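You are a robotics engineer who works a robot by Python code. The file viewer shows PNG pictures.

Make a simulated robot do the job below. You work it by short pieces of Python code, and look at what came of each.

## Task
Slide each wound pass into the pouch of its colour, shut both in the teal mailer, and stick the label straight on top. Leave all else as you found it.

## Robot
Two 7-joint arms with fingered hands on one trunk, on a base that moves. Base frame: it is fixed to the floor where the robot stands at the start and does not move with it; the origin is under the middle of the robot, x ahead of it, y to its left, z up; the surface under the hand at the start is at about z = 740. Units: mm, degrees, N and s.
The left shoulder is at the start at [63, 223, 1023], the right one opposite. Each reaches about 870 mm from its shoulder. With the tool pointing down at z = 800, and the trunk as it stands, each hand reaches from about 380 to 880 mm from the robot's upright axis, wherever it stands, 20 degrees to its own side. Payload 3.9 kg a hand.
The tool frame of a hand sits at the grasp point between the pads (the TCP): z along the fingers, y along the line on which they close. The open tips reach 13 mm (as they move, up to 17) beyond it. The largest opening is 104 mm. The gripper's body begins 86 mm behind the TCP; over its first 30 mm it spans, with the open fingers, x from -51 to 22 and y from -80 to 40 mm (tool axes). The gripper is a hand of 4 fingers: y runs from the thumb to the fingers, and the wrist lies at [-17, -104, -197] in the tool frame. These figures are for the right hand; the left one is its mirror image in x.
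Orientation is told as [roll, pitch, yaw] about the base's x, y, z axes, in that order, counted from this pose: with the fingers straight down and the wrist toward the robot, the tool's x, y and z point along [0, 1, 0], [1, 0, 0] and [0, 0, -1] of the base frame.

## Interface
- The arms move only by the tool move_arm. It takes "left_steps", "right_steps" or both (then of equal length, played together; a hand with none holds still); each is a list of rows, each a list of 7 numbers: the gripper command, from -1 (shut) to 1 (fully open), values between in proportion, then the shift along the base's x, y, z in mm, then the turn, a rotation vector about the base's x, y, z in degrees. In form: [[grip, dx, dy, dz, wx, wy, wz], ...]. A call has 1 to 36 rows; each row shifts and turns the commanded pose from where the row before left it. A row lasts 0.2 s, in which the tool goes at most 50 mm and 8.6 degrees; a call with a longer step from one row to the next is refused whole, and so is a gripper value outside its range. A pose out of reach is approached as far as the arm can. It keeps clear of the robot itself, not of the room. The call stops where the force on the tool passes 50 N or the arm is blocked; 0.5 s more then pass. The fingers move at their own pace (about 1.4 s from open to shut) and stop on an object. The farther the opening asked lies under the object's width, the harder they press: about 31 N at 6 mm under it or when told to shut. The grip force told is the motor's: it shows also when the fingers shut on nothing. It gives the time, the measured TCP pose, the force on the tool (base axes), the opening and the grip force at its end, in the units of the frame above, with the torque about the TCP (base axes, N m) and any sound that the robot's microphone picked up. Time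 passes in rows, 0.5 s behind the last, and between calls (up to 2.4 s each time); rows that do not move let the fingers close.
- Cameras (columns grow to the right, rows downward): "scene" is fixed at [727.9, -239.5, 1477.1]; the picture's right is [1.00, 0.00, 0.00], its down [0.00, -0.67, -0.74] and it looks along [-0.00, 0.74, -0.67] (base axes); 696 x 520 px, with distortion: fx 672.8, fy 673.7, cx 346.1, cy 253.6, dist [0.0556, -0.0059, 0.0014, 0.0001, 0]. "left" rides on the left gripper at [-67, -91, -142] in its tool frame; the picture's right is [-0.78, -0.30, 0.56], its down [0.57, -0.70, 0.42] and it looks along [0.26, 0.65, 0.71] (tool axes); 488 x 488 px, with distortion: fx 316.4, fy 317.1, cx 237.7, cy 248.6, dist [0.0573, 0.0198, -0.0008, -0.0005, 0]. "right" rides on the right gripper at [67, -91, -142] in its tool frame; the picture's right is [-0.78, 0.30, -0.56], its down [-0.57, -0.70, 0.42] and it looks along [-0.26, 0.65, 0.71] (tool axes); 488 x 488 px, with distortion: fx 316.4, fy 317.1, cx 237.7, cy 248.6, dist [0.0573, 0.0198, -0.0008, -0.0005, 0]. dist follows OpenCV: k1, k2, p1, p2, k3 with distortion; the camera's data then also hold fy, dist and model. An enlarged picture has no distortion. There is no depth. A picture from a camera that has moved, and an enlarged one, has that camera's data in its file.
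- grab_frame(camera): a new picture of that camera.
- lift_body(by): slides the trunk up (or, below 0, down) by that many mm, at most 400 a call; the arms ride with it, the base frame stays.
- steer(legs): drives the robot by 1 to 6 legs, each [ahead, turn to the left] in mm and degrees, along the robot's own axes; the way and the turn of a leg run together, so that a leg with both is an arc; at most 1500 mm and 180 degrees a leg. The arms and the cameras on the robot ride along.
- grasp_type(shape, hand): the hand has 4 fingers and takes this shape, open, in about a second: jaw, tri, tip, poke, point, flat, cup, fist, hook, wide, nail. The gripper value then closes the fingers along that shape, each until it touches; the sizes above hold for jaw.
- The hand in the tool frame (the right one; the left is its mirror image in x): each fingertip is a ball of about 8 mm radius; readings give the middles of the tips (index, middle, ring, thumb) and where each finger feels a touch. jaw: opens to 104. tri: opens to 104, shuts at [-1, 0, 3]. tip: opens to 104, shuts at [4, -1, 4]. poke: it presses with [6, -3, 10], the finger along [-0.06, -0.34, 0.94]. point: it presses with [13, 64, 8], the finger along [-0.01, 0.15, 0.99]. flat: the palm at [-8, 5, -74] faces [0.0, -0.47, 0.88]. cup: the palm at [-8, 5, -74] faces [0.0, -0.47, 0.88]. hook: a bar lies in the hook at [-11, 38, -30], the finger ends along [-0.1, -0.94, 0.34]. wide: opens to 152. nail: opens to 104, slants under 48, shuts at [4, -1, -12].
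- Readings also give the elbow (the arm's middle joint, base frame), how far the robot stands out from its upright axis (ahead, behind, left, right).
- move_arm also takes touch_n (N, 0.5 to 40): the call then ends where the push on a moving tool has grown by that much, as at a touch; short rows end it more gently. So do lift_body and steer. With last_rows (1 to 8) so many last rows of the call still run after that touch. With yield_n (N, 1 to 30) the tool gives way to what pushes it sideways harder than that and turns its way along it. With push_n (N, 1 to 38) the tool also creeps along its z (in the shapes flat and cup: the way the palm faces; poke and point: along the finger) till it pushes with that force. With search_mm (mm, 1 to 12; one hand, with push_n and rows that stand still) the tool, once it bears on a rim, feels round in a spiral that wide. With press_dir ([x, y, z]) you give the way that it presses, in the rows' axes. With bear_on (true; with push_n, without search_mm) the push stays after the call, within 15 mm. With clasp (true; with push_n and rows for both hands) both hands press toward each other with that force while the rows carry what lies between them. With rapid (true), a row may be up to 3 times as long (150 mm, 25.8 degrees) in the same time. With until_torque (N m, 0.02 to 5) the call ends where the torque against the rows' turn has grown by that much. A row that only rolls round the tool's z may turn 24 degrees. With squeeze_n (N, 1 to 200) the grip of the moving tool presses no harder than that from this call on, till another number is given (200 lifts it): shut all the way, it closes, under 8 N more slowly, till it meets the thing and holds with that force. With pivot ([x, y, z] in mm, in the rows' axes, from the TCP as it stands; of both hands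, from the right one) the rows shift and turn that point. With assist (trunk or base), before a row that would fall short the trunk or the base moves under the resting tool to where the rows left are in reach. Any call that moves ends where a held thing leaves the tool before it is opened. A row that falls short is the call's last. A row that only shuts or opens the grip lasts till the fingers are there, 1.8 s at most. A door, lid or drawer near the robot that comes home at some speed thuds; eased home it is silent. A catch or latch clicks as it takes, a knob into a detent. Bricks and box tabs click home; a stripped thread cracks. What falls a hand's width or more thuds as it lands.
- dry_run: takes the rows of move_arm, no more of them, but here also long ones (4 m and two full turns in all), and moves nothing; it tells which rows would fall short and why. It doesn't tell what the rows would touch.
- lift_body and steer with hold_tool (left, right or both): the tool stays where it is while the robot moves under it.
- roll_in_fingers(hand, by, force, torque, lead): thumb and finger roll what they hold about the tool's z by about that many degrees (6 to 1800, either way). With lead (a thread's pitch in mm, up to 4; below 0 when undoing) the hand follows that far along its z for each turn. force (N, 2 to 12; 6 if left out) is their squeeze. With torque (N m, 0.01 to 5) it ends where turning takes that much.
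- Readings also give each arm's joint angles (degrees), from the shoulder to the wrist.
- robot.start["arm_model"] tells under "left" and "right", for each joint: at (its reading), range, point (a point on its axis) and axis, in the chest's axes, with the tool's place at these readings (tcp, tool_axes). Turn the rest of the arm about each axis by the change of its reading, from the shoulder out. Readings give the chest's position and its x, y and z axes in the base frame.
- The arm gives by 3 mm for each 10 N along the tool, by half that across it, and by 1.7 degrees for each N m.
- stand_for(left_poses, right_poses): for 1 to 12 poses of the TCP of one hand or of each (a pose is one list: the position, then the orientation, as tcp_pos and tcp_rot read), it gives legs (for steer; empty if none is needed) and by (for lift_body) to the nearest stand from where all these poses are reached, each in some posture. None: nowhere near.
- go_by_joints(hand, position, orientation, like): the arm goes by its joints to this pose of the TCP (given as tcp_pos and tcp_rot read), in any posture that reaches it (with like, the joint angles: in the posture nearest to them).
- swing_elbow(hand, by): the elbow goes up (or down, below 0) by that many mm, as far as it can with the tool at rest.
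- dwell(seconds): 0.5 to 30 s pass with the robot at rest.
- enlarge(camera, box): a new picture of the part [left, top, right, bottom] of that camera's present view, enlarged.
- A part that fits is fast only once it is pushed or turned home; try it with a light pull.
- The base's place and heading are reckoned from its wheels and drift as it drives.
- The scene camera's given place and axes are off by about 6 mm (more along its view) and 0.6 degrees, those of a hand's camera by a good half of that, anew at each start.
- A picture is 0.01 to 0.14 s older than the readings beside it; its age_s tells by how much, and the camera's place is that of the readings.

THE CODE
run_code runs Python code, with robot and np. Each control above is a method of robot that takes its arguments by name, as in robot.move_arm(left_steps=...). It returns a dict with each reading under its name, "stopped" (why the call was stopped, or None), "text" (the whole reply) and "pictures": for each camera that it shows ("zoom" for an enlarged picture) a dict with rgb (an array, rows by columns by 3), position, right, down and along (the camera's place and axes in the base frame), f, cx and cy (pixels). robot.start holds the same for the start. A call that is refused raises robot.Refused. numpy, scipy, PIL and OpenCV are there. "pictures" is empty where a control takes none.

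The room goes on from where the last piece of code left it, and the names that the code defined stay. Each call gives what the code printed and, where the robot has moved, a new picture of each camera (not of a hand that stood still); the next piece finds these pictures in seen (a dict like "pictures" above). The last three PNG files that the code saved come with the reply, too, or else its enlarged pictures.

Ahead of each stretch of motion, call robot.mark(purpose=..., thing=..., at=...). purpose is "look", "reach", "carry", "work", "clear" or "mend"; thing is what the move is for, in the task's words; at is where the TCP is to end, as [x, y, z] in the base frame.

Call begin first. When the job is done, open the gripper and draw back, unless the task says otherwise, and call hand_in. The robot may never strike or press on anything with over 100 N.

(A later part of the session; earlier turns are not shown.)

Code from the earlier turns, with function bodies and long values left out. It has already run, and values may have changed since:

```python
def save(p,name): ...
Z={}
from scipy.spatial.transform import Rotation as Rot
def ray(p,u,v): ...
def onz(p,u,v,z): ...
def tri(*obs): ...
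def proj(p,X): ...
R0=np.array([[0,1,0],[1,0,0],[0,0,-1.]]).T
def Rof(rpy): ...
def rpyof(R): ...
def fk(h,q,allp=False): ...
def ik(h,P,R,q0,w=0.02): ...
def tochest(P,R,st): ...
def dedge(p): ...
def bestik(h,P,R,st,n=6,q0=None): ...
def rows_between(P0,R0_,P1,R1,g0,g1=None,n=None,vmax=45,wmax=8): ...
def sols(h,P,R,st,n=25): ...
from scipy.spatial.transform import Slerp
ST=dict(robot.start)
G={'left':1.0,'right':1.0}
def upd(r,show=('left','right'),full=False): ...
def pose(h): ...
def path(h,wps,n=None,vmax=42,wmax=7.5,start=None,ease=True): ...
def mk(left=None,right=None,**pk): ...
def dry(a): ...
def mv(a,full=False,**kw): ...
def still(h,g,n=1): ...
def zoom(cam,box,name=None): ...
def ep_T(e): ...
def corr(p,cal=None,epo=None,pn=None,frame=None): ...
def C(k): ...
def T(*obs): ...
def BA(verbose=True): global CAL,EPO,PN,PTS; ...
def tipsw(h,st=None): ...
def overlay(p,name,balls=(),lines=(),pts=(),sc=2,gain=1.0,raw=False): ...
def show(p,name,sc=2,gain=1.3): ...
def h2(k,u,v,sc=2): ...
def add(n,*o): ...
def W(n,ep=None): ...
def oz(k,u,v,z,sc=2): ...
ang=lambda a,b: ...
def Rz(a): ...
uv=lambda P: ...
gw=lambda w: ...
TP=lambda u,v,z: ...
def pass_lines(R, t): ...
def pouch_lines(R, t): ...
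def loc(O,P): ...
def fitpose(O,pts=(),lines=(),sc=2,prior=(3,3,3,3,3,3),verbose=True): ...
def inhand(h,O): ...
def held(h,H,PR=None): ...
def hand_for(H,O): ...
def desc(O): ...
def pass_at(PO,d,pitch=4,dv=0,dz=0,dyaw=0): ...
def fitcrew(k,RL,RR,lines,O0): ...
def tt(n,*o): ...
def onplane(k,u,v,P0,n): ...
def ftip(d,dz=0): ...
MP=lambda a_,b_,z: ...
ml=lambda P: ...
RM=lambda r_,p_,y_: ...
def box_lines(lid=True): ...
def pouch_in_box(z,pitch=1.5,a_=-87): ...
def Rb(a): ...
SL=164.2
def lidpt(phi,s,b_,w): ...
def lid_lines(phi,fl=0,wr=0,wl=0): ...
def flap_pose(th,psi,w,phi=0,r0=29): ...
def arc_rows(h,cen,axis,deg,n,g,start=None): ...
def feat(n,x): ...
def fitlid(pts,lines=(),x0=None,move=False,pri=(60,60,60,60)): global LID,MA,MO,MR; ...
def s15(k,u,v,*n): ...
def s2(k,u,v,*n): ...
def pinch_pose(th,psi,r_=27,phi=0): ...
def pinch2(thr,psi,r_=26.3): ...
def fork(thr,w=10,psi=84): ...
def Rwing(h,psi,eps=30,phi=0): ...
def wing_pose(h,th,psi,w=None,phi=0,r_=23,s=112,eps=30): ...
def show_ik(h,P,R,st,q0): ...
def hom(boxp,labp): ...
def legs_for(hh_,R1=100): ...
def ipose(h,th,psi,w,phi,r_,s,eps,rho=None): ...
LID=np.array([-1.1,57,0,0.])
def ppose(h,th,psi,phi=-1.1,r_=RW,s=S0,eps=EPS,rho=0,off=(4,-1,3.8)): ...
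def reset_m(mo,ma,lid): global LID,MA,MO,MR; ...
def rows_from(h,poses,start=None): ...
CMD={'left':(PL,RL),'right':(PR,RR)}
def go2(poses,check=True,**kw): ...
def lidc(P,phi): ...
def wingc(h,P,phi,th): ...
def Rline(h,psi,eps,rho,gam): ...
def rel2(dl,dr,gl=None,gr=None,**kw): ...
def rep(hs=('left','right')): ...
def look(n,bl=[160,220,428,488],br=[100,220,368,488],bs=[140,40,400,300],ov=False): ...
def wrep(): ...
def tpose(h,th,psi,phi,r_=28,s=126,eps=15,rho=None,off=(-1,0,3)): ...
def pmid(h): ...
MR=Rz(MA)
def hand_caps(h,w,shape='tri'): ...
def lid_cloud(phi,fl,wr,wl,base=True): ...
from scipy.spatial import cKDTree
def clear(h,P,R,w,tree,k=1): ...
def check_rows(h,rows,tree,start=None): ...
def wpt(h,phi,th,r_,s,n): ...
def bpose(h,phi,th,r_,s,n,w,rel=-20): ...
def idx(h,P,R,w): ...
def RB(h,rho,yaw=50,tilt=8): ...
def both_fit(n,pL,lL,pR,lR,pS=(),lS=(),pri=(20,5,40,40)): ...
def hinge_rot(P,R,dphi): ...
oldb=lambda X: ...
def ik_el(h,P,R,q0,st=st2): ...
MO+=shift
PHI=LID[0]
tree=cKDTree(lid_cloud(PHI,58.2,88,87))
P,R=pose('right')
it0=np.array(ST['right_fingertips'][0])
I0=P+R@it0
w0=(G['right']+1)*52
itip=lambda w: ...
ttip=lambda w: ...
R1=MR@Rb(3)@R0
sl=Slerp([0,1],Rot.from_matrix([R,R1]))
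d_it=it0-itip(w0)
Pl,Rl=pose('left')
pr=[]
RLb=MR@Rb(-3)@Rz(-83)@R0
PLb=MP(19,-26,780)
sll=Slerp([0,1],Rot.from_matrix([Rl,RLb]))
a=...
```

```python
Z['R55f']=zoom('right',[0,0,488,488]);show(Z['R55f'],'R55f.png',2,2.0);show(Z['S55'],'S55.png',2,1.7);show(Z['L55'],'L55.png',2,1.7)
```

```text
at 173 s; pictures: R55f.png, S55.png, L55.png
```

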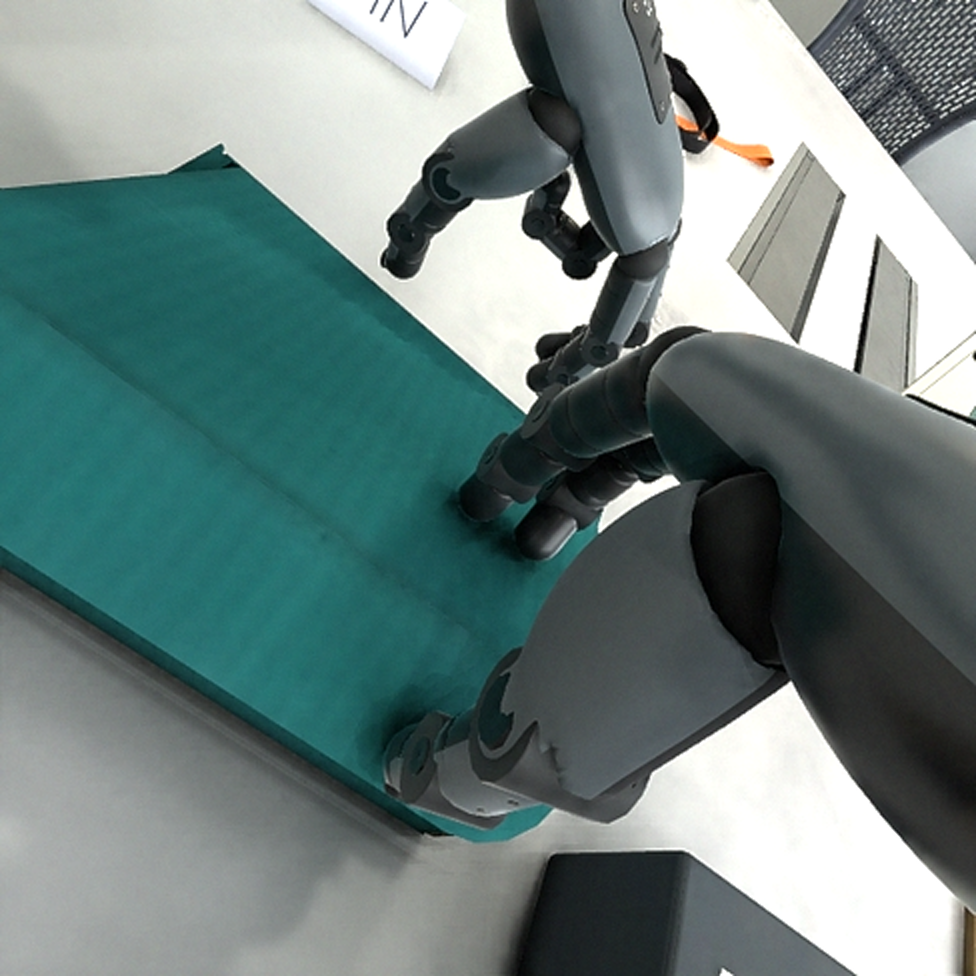

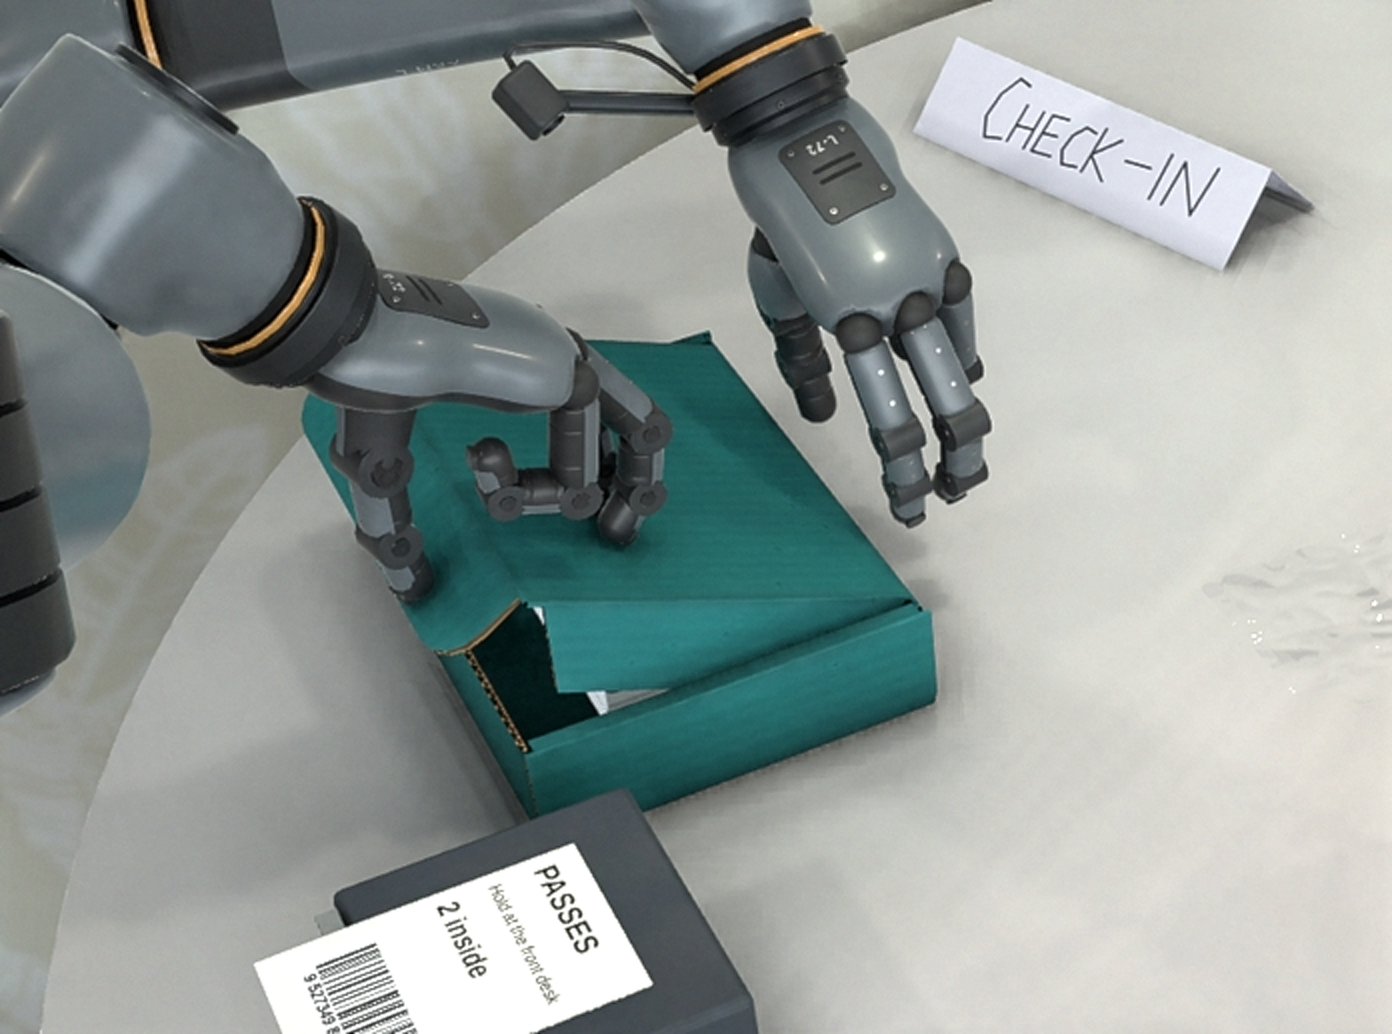

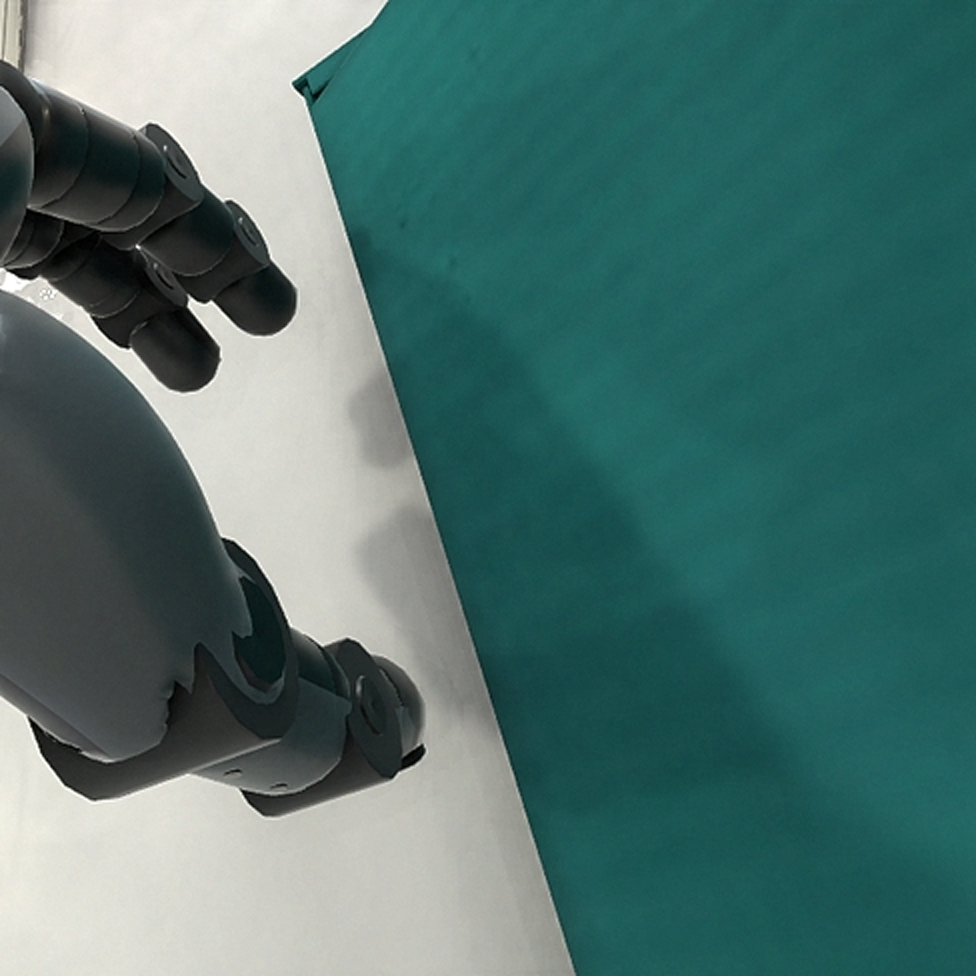

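```python
Z['R55']=Z['R55f']
both_fit(55,[(292,84,'BtR')],[(576,975,'BtL','BtR')],
  [(221,144,'BtL'),(425,834,'FbR')],[(0,545,'ftopL','ftopR'),(330,750,'ftopL','ftopR')],
  [(708,332,'BtL'),(931,613,'BtR'),(936,701,'BbR'),(528,757,'FtR'),(526,601,'cornR'),(558,692,'wtipR'),(436,651,'ftopR')],pri=(10,10,3,0.1))
def flapc(P,phi,th):
    s_,b_,w_=lidc(P,phi);t_=np.radians(th);u=s_-SL
    return np.array([u*np.cos(t_)+w_*np.sin(t_),b_,u*np.sin(t_)-w_*np.cos(t_)])
def fpt(phi,th,r_,n,b_):
    t_=np.radians(th);return lidpt(phi,SL+r_*np.cos(t_)+n*np.sin(t_),b_,r_*np.sin(t_)-n*np.cos(t_))
print('thumb on flap (r,b,n)',flapc(tipsw('right')[3],LID[0],LID[1]),[lidc(x,LID[0]) for x in tipsw('right')[:2]]);rep()
```

```text
lid,flap,wingR,wingL [68.7 57.3 87.7 85.1] box moved [-1.5 -5.4 -0.6] res [ 0.3 -0.2 -0.5  2.5  0.7  1.7 -1.1 -0.6 -1.4 -3.5  0.4 -1.2 -1.1  0.3  0.3  2.3  1.4 -1.7 -0.5  0.1  0.8  0.8 -0.4]
[579.5 678.4   0. ] 29.429706857623533
left thumb (s,r,n) [-16.8 -19.  -69.2] index (s,b,w) [-18.4 -53.9 -13.1]
right thumb (s,r,n) [188.2  15.5 -49.6] index (s,b,w) [113.7 -38.   -8.8]
thumb on flap (r,b,n) [ 27.6 -52.   10.8] [array([113.7, -38. ,  -8.8]), array([114.2, -59.6, -11.1])]
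left TCP [ 25.9 -12.  799.8] F [ 0.2 -0.5 -0.5] tips [array([ 21.6, -53.9, 795.5]), array([ 20.1,  30.4, 796. ])] elbow [-292.  245.  957.]
right TCP [-146.7  -50.5  845.6] F [0.3 1.1 1.7] tips [array([-103. ,  -38. ,  839.5]), array([-182. ,  -52. ,  842.2])] elbow [-354. -382. 1162.]
at 173 s; pictures: none, as the robot has not moved
```

```python
tr=np.array(ST['right_fingertips']);TT=tr[3].copy();IT=tr[:2].mean(0)
def tuck_pose(phi,th,r_,n,wf=-9.6,b_=-52,TT=TT,IT=IT):
    Tb=fpt(phi,th,r_,n,b_)
    f=lambda rho:lidc(Tb+MR@Rb(-rho)@R0@(IT-TT),phi)[2]-wf
    from scipy.optimize import brentq
    rho=brentq(f,-30,45);R=MR@Rb(-rho)@R0;return Tb-R@TT,R,rho
RLb=MR@Rb(-3)@Rz(-83)@R0;PLb=MP(14.2,-26,780)
pr=[];P,R=pose('right')
hold=[(P,R,gw(65))]*2
for phi,th,r_,n,ex in[(69,60,27.5,10.3,0),(69.4,68,26.5,10,0.8),(70,78,25,9.5,2),(70.5,88,23.5,9,3.2),(71,97,22,8.7,4.2),(71.2,102,21.3,8.5,4.8),(71.3,104,21,8.5,5)]:
    P2,R2,rho=tuck_pose(phi,th,r_,n);pr.append((P2+MR@[ex,0,0],R2,gw(65)));print(round(rho,1),ml(P2).round(1))
Pl,Rl=pose('left')
pl=[(MP(20,-20,788),RLb,G['left']),(MP(16.5,-25,781),RLb,G['left']),(PLb,RLb,G['left'])]+[(PLb,RLb,G['left'])]*6
CMD={'left':pose('left'),'right':pose('right')}
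robot.mark(purpose='work',thing='front flap of the teal mailer',at=pr[-1][0].round().tolist())
r=go2({'left':pl,'right':hold+pr})
look(56,bl=[150,150,488,488],br=[0,0,488,488],bs=[130,140,330,300])
```

```text
-0.1 [-146.2  -52.   843.6]
2.0 [-144.3  -52.   840.3]
3.9 [-141.1  -52.   836.5]
4.9 [-137.3  -52.   833.3]
5.2 [-134.  -52.  831.]
5.2 [-132.  -52.  830.]
5.1 [-131.3  -52.   829.6]
DRY [9, 9] every row is in reach
left fingertips at the last pose, as now bent (base frame): [[621.0, 624.0, 775.0], [639.0, 637.0, 776.0], [623.0, 686.0, 835.0], [580.0, 699.0, 776.0]]
right fingertips at the last pose, as now bent (base frame): [[529.0, 603.0, 828.0], [540.0, 583.0, 829.0], [501.0, 539.0, 886.0], [466.0, 554.0, 822.0]]
t 173.7 stopped: stopped in row 2 (right hand): the held thing left the tool; the commanded pose is now the measured one
   left_tcp_pos: [607.6, 680.8, 795.1]
   left_tcp_rot: [3.5, -0.9, -52.7]
   left_force: [-0.1, 0.8, -0.5]
   left_wrist_torque: [0.03, -0.01, 0.03]
   left_width: 67.2
   left_grip_force: 0.1
   left_fingertips: [[-10.7, 40.8, 4.3], [11.3, 42.5, 3.7], [29.9, -7.2, -54.1], [0.2, -42.8, 3.0]]
   left_joint angles: [46.8, 23.7, -16.1, 53.0, -114.3, 74.4, 113.9]
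   left_elbow: [206.1, 747.9, 959.4]
   right_tcp_pos: [476.6, 563.5, 846.0]
   right_tcp_rot: [-0.6, 1.3, 31.8]
   right_force: [0.7, 1.2, 0.1]
   right_wrist_torque: [0.01, -0.03, -0.01]
   right_width: 65.5
   right_grip_force: 0.1
   right_fingertips: [[10.8, 39.5, 3.6], [-11.3, 40.0, 3.8], [-29.9, -6.8, -53.7], [-0.2, -42.7, 3.0]]
   right_touch: [-, [-7.3, 40.2, 12.7], -, -]
   right_joint angles: [90.9, 47.2, -101.0, 122.8, 44.0, -64.4, 99.4]
   right_elbow: [458.3, 171.9, 1162.0]
   left joints allow a turn about the tool's z of: [30.0, -50.0]
   right joints allow a turn about the tool's z of: [90.0, -50.0]
   robot x, y, heading: [12.6, 364.1, 19.9]
   chest position: [10.7, 363.0, 1110.8]
   stopped in row 2 (right hand): the held thing left the tool; the commanded pose is now the measured one
left err [11.5 14.3 15.1] F [ 0.3  0.7 -0.5] tips [array([ 21. , -53.6, 790.8]), array([ 20.2,  30.7, 791.4])] elbow [-291.  244.  959.]
right err [-19.7   2.5  16.4] F [1.2 0.7 0.1] tips [array([-107.1,  -37.1,  841.4]), array([-188.7,  -51.5,  844. ])] elbow [-354. -382. 1162.]
at 174 s; pictures: scene, right, left, L56.png, R56.png, S56.png
```

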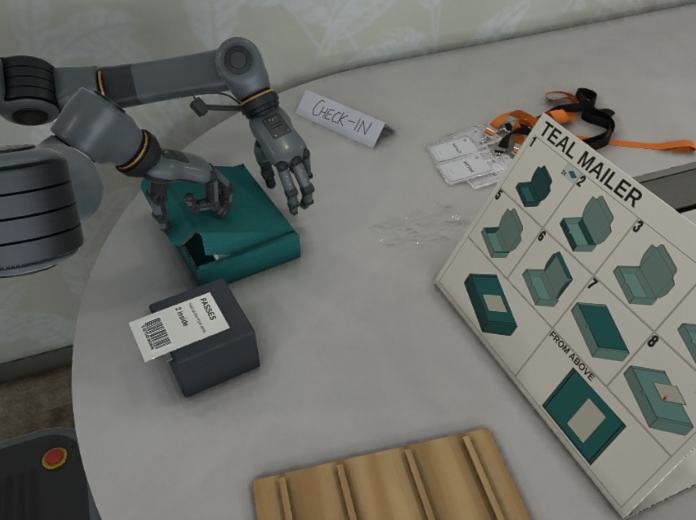

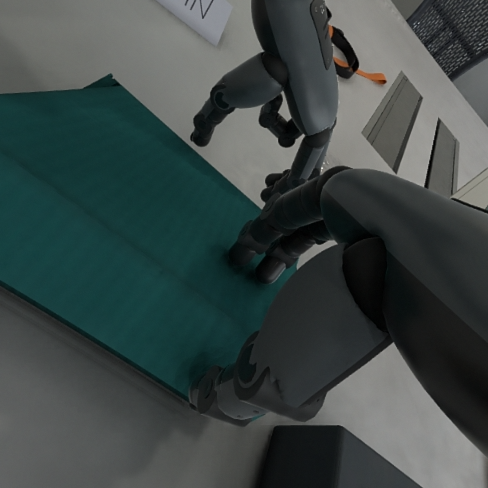

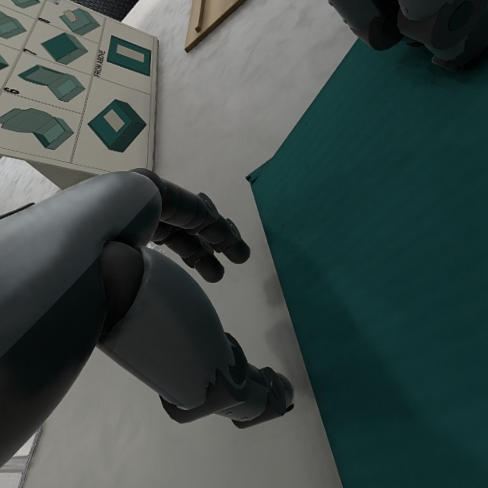

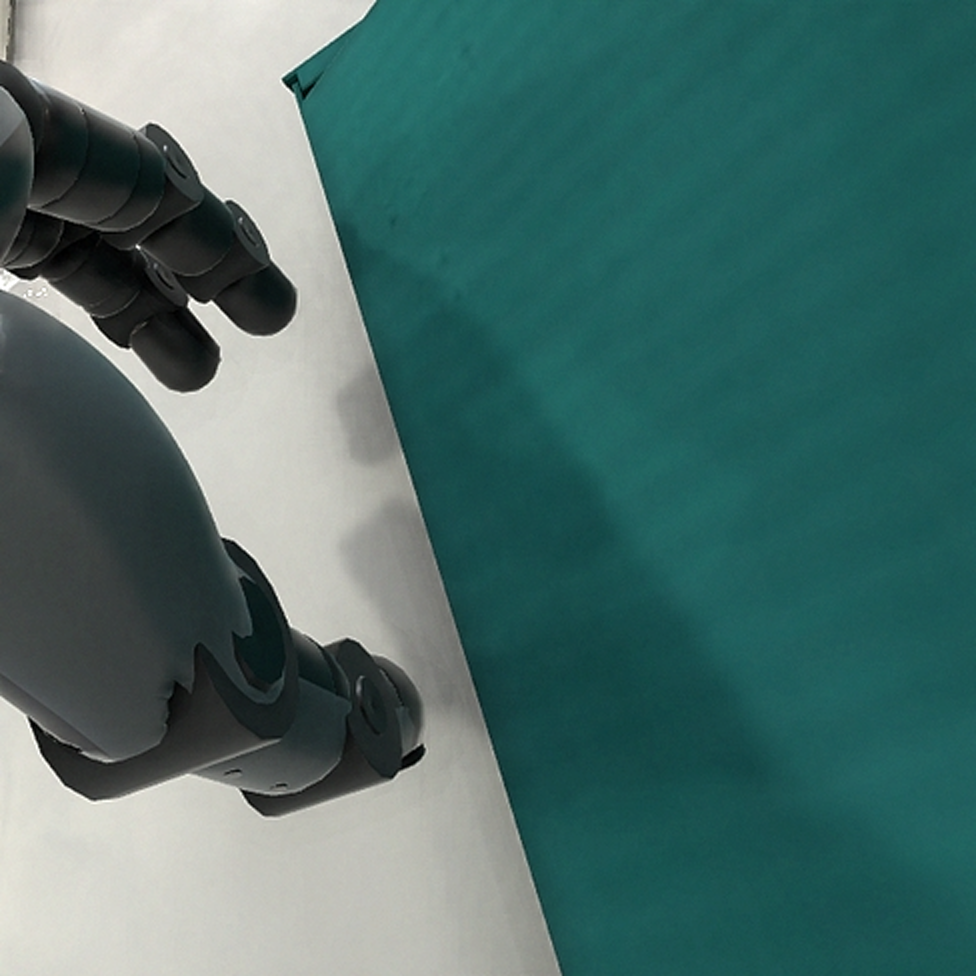

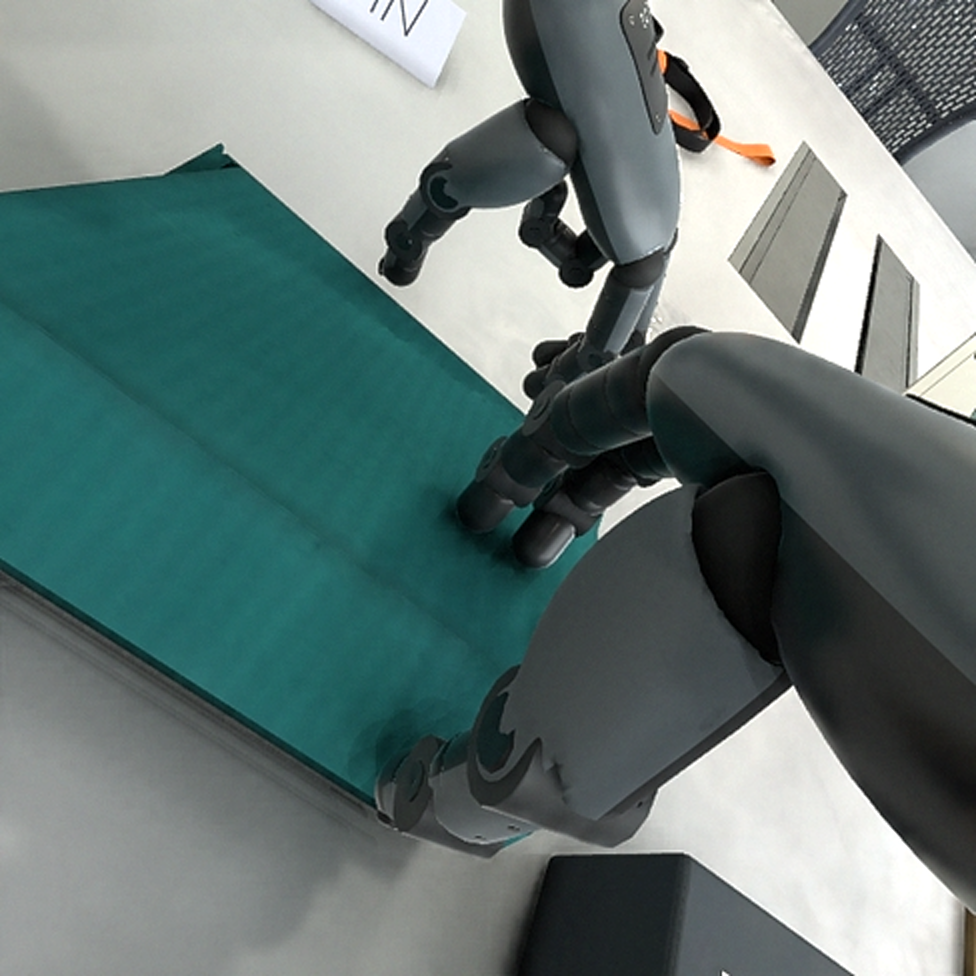

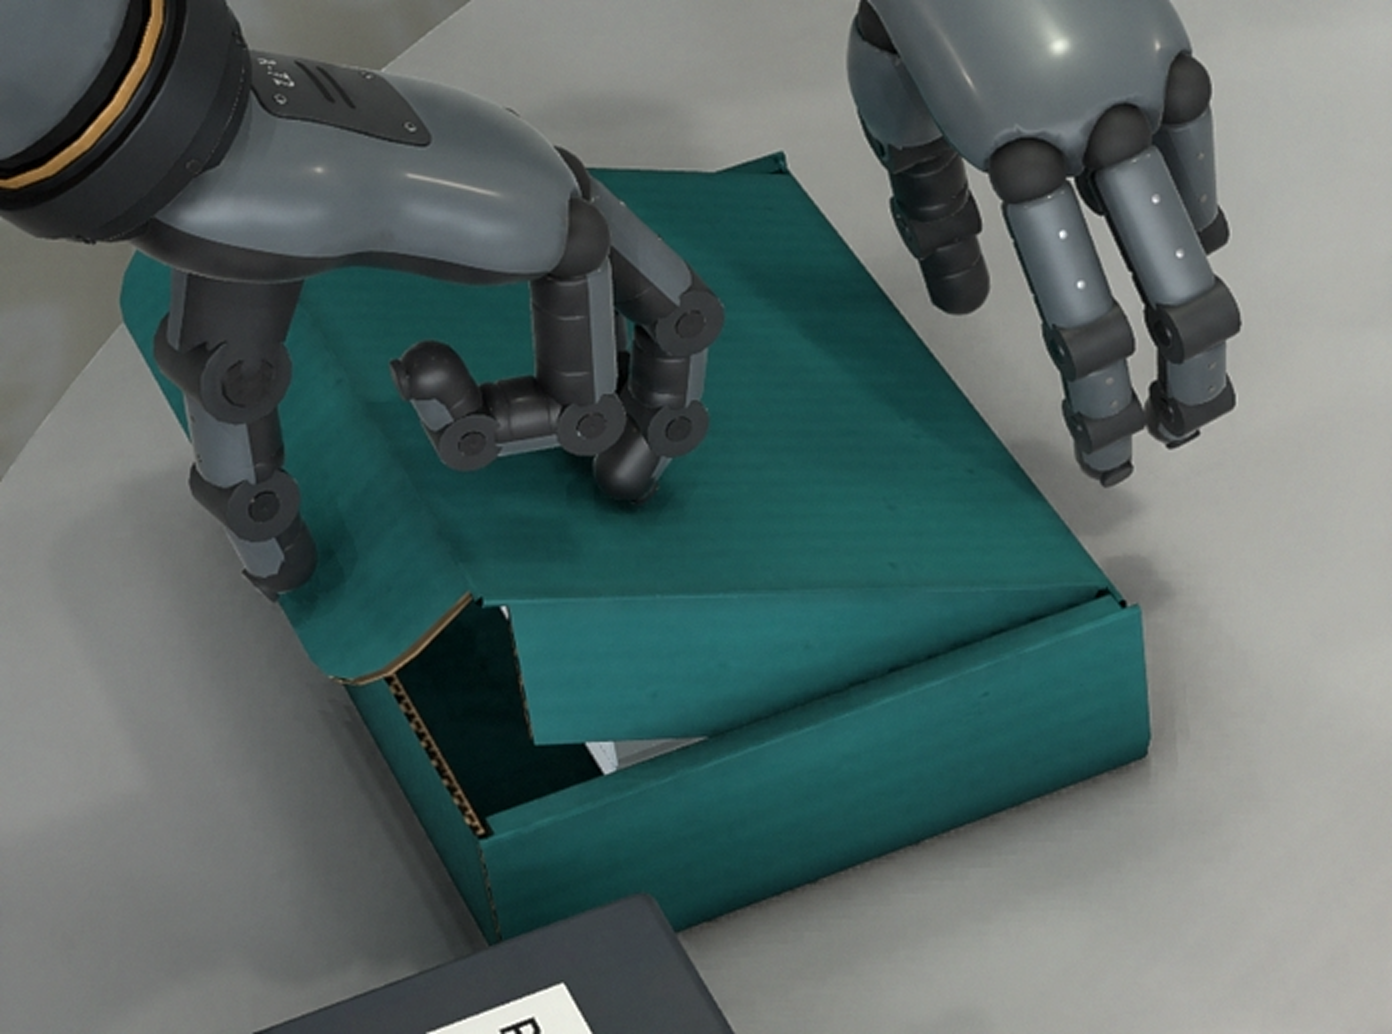

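```python
both_fit(56,[(282,80,'BtR')],[(561,975,'BtL','BtR')],
  [(221,144,'BtL')],[(0,556,'ftopL','ftopR'),(330,765,'ftopL','ftopR')],
  [(783,153,'BtL'),(1140,606,'BtR'),(1150,755,'BbR'),(484,840,'FtR'),(478,601,'cornR'),(535,744,'wtipR'),(330,678,'ftopR')],pri=(10,10,3,0.1))
tr=np.array(ST['right_fingertips']);TT=tr[3].copy();IT=tr[:2].mean(0)
print('thumb on flap (r,b,n)',flapc(tipsw('right')[3],LID[0],LID[1]),[lidc(x,LID[0]) for x in tipsw('right')[:2]])
RLb=MR@Rb(-3)@Rz(-83)@R0;PLb=MP(14.2,-26,780)
pr=[]
for phi,th,r_,n,ex in[(69,58,28.5,13.5,0),(69,60,27.5,10.5,0),(69.4,68,26.5,10,0.8),(70,78,25,9.5,2),(70.5,88,23.5,9,3.2),(71,97,22,8.7,4.2),(71.2,102,21.3,8.5,4.8),(71.3,104,21,8.5,5)]:
    P2,R2,rho=tuck_pose(phi,th,r_,n,wf=-10.3,TT=TT,IT=IT);pr.append((P2+MR@[ex,0,0],R2,gw(65)));print(round(rho,1),ml(P2).round(1))
pl=[(MP(18,-21,785),RLb,G['left']),(MP(15,-25.5,780.5),RLb,G['left'])]+[(PLb,RLb,G['left'])]*6
CMD={'left':pose('left'),'right':pose('right')}
robot.mark(purpose='work',thing='front flap of the teal mailer',at=pr[-1][0].round().tolist())
r=go2({'left':pl,'right':pr},check=False)
look(57,bl=[150,150,488,488],br=[0,0,488,488],bs=[130,140,330,300])
```

```text
lid,flap,wingR,wingL [69.4 55.3 86.7 85.1] box moved [-0.2 -1.2 -0.3] res [ 0.3 -0.6  1.4  2.9 -2.2 -0.4 -2.3 -2.4 -0.3 -1.8 -2.2  2.7  0.9  2.8  1.7 -1.2 -0.6  0.   1.2  0.5  0.6]
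[579.2 677.2   0. ] 29.10927795036683
left thumb (s,r,n) [-19.3 -14.7 -68.3] index (s,b,w) [-20.7 -52.6  -8.6]
right thumb (s,r,n) [194.4  12.5 -50.2] index (s,b,w) [117.1 -36.8 -10.9]
thumb on flap (r,b,n) [ 29.8 -51.6  16.1] [array([117.1, -36.8, -10.9]), array([115.7, -58.9, -11.5])]
-1.2 [-141.7  -51.8  844.6]
-0.0 [-138.9  -51.8  842.7]
2.1 [-136.7  -51.8  839.6]
3.9 [-133.5  -51.8  835.9]
4.9 [-129.8  -51.8  832.9]
5.2 [-126.4  -51.8  830.6]
5.2 [-124.5  -51.8  829.6]
5.2 [-123.8  -51.8  829.3]
t 175.8 stopped: None
   left_tcp_pos: [606.7, 660.1, 782.0]
   left_tcp_rot: [3.2, -0.6, -53.5]
   left_force: [3.6, 1.8, 0.4]
   left_wrist_torque: [-0.08, 0.05, 0.09]
   left_width: 55.2
   left_grip_force: 3.5
   left_fingertips: [[-9.5, 37.6, 4.0], [10.9, 36.4, 3.3], [29.1, -7.1, -56.5], [0.9, -31.9, 3.1]]
   left_touch: [[-17.9, 42.7, -8.3], -, -, [-7.4, -38.2, -7.3]]
   left_joint angles: [46.0, 22.2, -17.5, 53.3, -114.8, 73.2, 114.2]
   left_elbow: [204.9, 742.0, 948.8]
   right_tcp_pos: [498.0, 571.8, 829.2]
   right_tcp_rot: [0.1, -4.9, 29.3]
   right_force: [-6.0, -3.5, 4.2]
   right_wrist_torque: [-0.03, -0.04, 0.02]
   right_width: 66.1
   right_grip_force: 0.0
   right_fingertips: [[10.8, 39.5, 3.6], [-10.7, 40.8, 4.9], [-29.9, -6.8, -53.7], [-0.1, -44.1, 2.4]]
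   right_touch: [-, [-10.4, 40.0, 12.7], -, [-0.4, -38.4, 4.6]]
   right_joint angles: [87.1, 45.1, -102.8, 119.2, 33.0, -65.1, 105.3]
   right_elbow: [457.8, 175.0, 1142.7]
   left joints allow a turn about the tool's z of: [30.0, -50.0]
   right joints allow a turn about the tool's z of: [90.0, -220.0]
   robot x, y, heading: [12.5, 364.1, 19.9]
   chest position: [10.5, 362.2, 1110.9]
left err [ 1.5 -2.3  2. ] F [ 4.  -0.2  0.4] tips [array([ 11.4, -66.8, 777.9]), array([ 12.7,   3.5, 778.6])] elbow [-296.  239.  949.]
right err [-3.5 -0.8 -0.1] F [-6.9 -0.1  4.2] tips [array([-82.6, -41.6, 829. ]), array([-166. ,  -52.8,  823. ])] elbow [-350. -380. 1143.]
at 176 s; pictures: scene, right, left, L57.png, R57.png, S57.png
```

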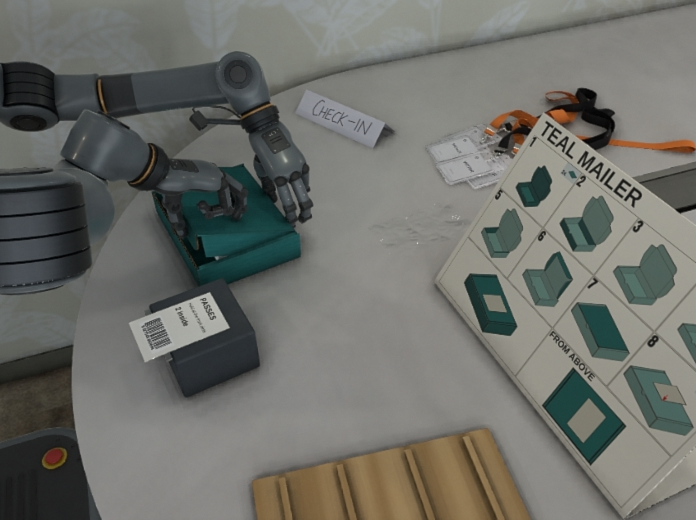

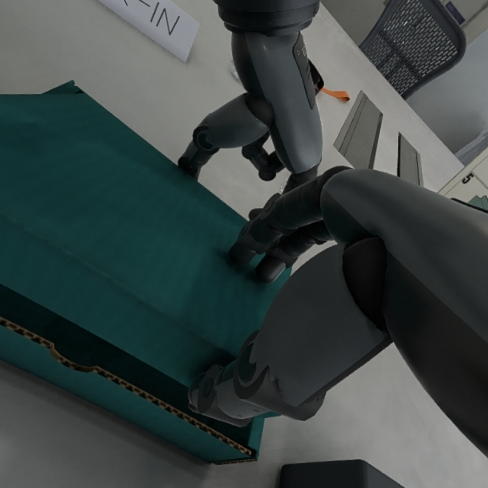

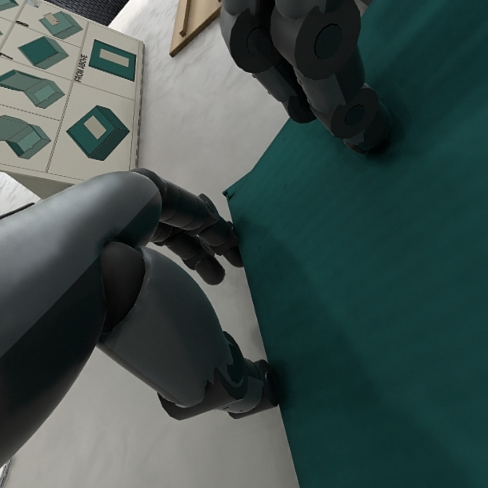

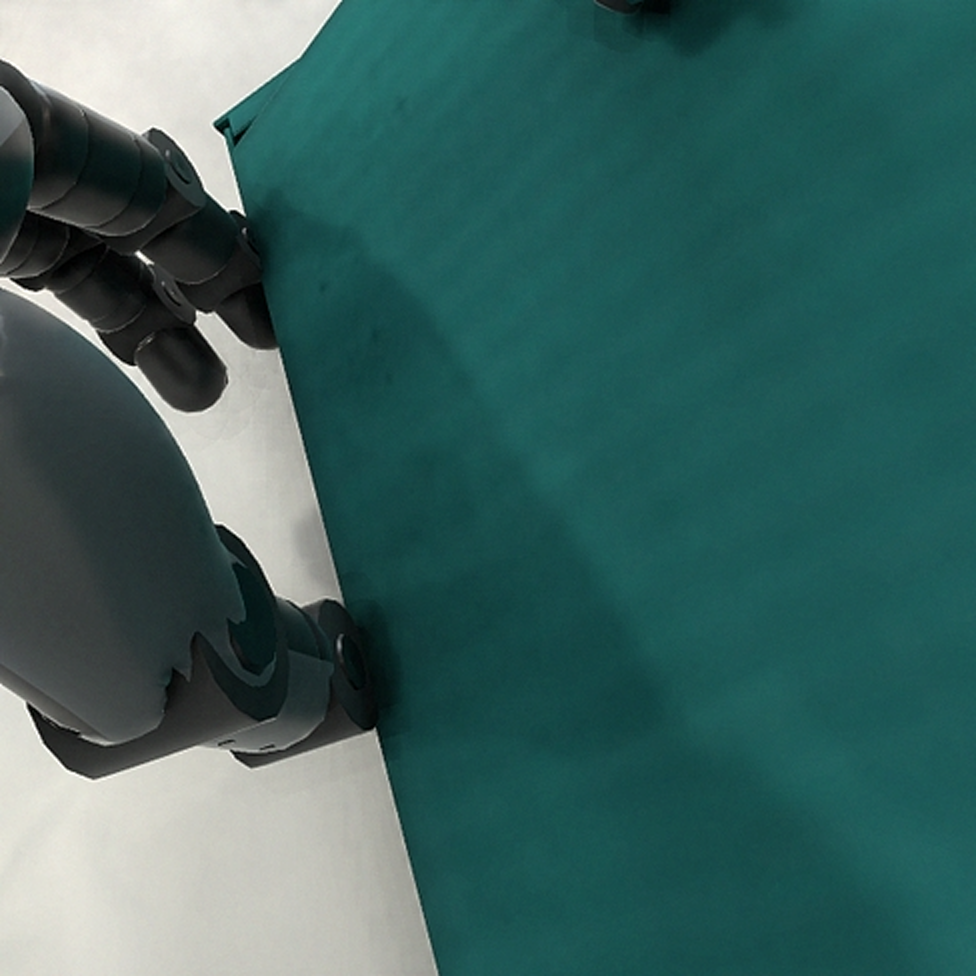

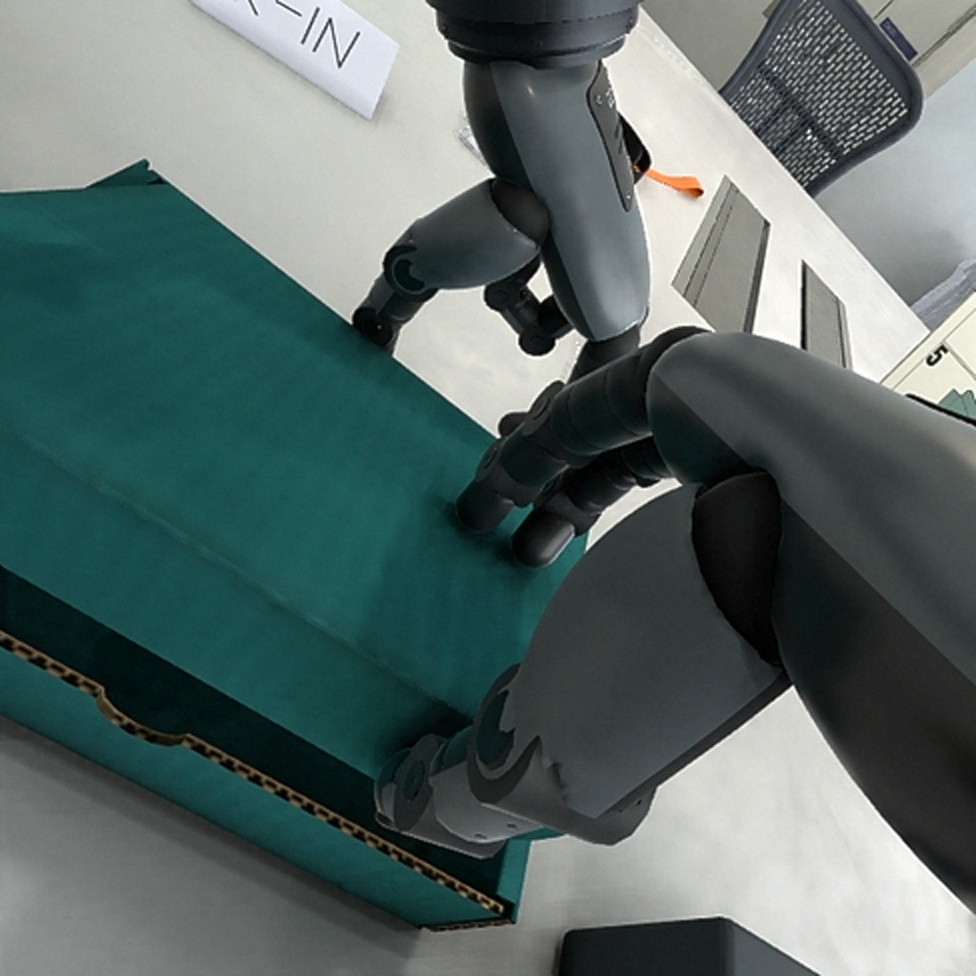

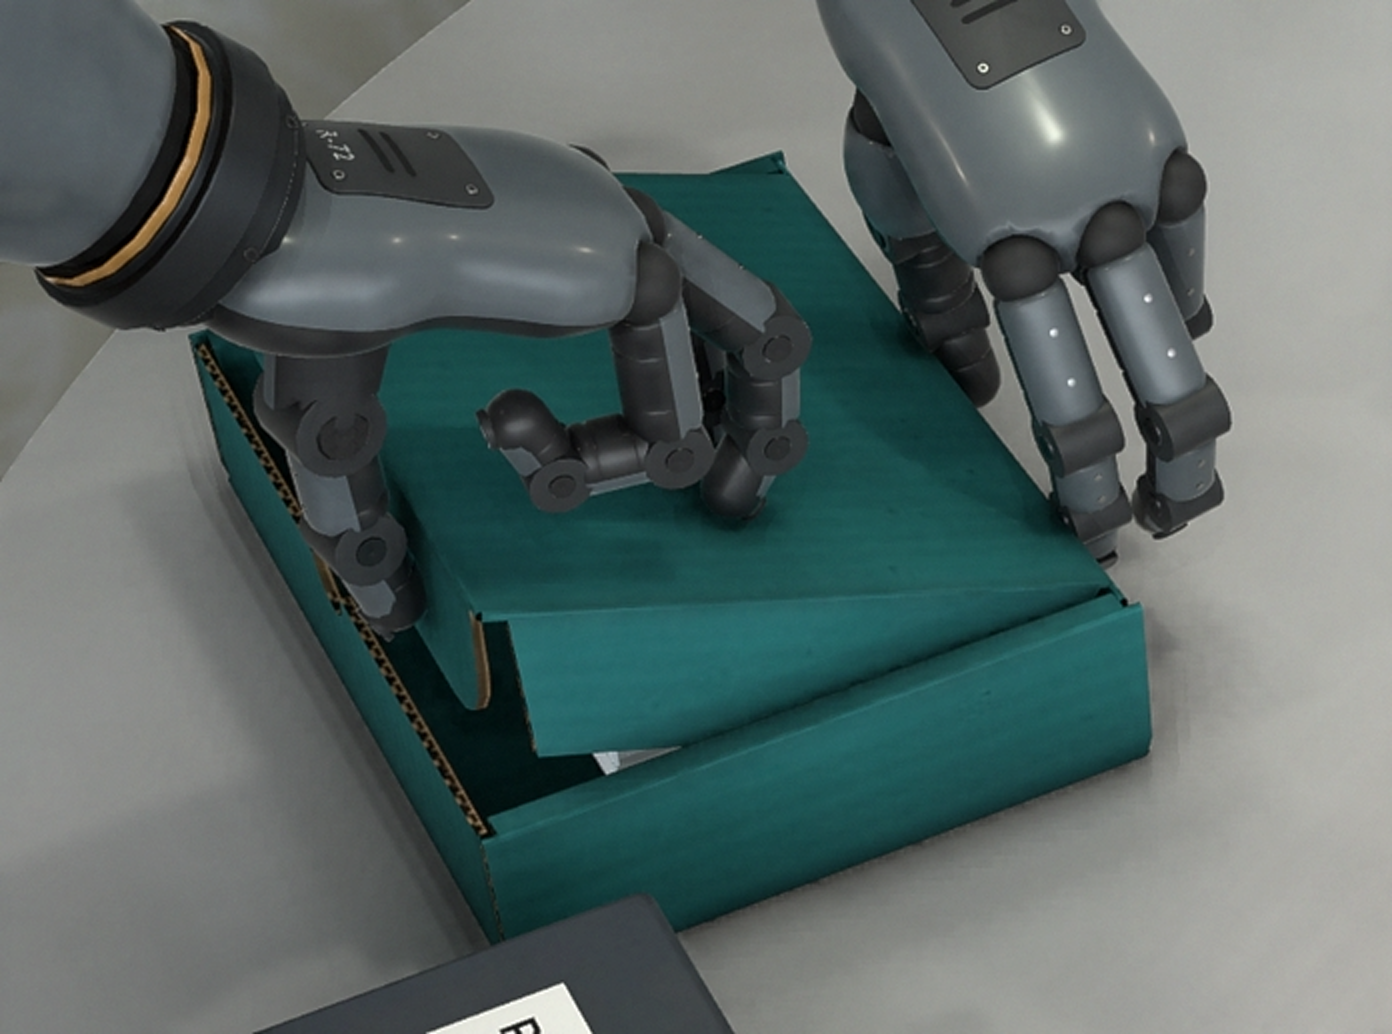

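```python
LID[:2]=[71,104]
both_fit(57,[(213,123,'BtR')],[(439,975,'BtL','BtR')],
  [(516,920,'FtR'),(145,160,'BtL'),(428,930,'FbR')],[(0,566,'ftopL','ftopR'),(370,777,'ftopL','ftopR'),(0,642,'FtL','FtR')],
  [(191,335,'FtL'),(484,841,'FtR'),(1142,604,'BtR'),(1152,752,'BbR'),(781,153,'BtL'),(481,618,'cornR'),(470,706,'ftopR'),(537,756,'wtipR')],pri=(10,20,3,0.1))
print('thumb on flap (r,b,n)',flapc(tipsw('right')[3],LID[0],LID[1]),[lidc(x,LID[0]) for x in tipsw('right')[:2]])
for phi in(LID[0],74,76,78,80): print(phi,'tip',ml(fpt(phi,LID[1],40,1.5,0)).round(1),'thumb',ml(hinge_rot(tipsw('right')[3],np.eye(3),phi-LID[0])[0]).round(1))
```

```text
lid,flap,wingR,wingL [ 71.4 104.8  87.2  85.1] box moved [0.4 1.4 0.1] res [-0.1 -0.5  2.5  0.9  2.9  1.8  0.1 -0.1 -1.5  0.6 -0.5  0.2 -2.2 -3.4 -0.2 -2.2 -0.4 -1.8 -1.   2.7 -2.2 -0.2  2.8 -1.2  4.6  0.3  1.3 -1.2]
[579.6 678.6   0. ] 29.159615555280418
left thumb (s,r,n) [-14.9  -1.5 -98.9] index (s,b,w) [-13.9 -67.9   8.1]
right thumb (s,r,n) [168.6  19.6 -48.3] index (s,b,w) [ 91.5 -42.6 -10.4]
thumb on flap (r,b,n) [ 20.  -53.7   9.8] [array([ 91.5, -42.6, -10.4]), array([ 89.7, -64.1,  -9.7])]
71.39682494334168 tip [-160.1    0.   802.6] thumb [-167.1  -53.7  823. ]
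74 tip [-160.5    0.   795.3] thumb [-168.4  -53.7  815.4]
76 tip [-160.6   -0.   789.7] thumb [-169.2  -53.7  809.6]
78 tip [-160.5    0.   784.1] thumb [-169.8  -53.7  803.6]
80 tip [-160.2   -0.   778.5] thumb [-170.1  -53.7  797.7]
at 176 s; pictures: none, as the robot has not moved
```

```python
CMD={'left':pose('left'),'right':pose('right')};P,R=CMD['right'];PH0=LID[0]
pr=[(*hinge_rot(P,R,phi-PH0),G['right']) for phi in(72.5,74.5,76.5,78.2,79.2)]
robot.mark(purpose='work',thing='lid and front flap of the teal mailer',at=pr[-1][0].round().tolist())
r=go2({'right':pr},check=False);rep(['left']);LID[0]=79.2
look(58,bl=None,br=[0,0,488,488],bs=[130,140,330,300])
```

```text
t 177.8 stopped: None
   right_tcp_pos: [495.5, 569.0, 813.8]
   right_tcp_rot: [-0.1, -12.9, 29.4]
   right_force: [-4.7, -2.6, 2.8]
   right_wrist_torque: [-0.03, -0.05, 0.06]
   right_width: 65.1
   right_grip_force: 0.2
   right_fingertips: [[10.8, 39.5, 3.6], [-10.7, 40.8, 4.9], [-29.9, -6.8, -53.7], [0.0, -41.7, 2.4]]
   right_touch: [-, [-9.4, 39.4, 13.2], -, [-0.3, -33.6, 3.4]]
   right_joint angles: [83.3, 43.7, -106.8, 119.5, 17.6, -68.5, 113.0]
   right_elbow: [462.4, 175.6, 1121.9]
   right joints allow a turn about the tool's z of: [80.0, -230.0]
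   robot x, y, heading: [12.6, 364.1, 19.9]
   chest position: [10.1, 362.7, 1111.6]
right err [ 0.6 -1.2  1.7] F [-5.4  0.   2.8] tips [array([-87.6, -43.8, 819.1]), array([-167. ,  -54.9,  802.2])] elbow [-347. -382. 1122.]
left TCP [ 14.9 -28.9 781.9] F [5.7 0.4 2.2] tips [array([ 10.2, -68.9, 777.5]), array([ 12.5,  10.4, 778.6])] elbow [-295.  237.  950.]
at 178 s; pictures: scene, right, R58.png, S58.png
```

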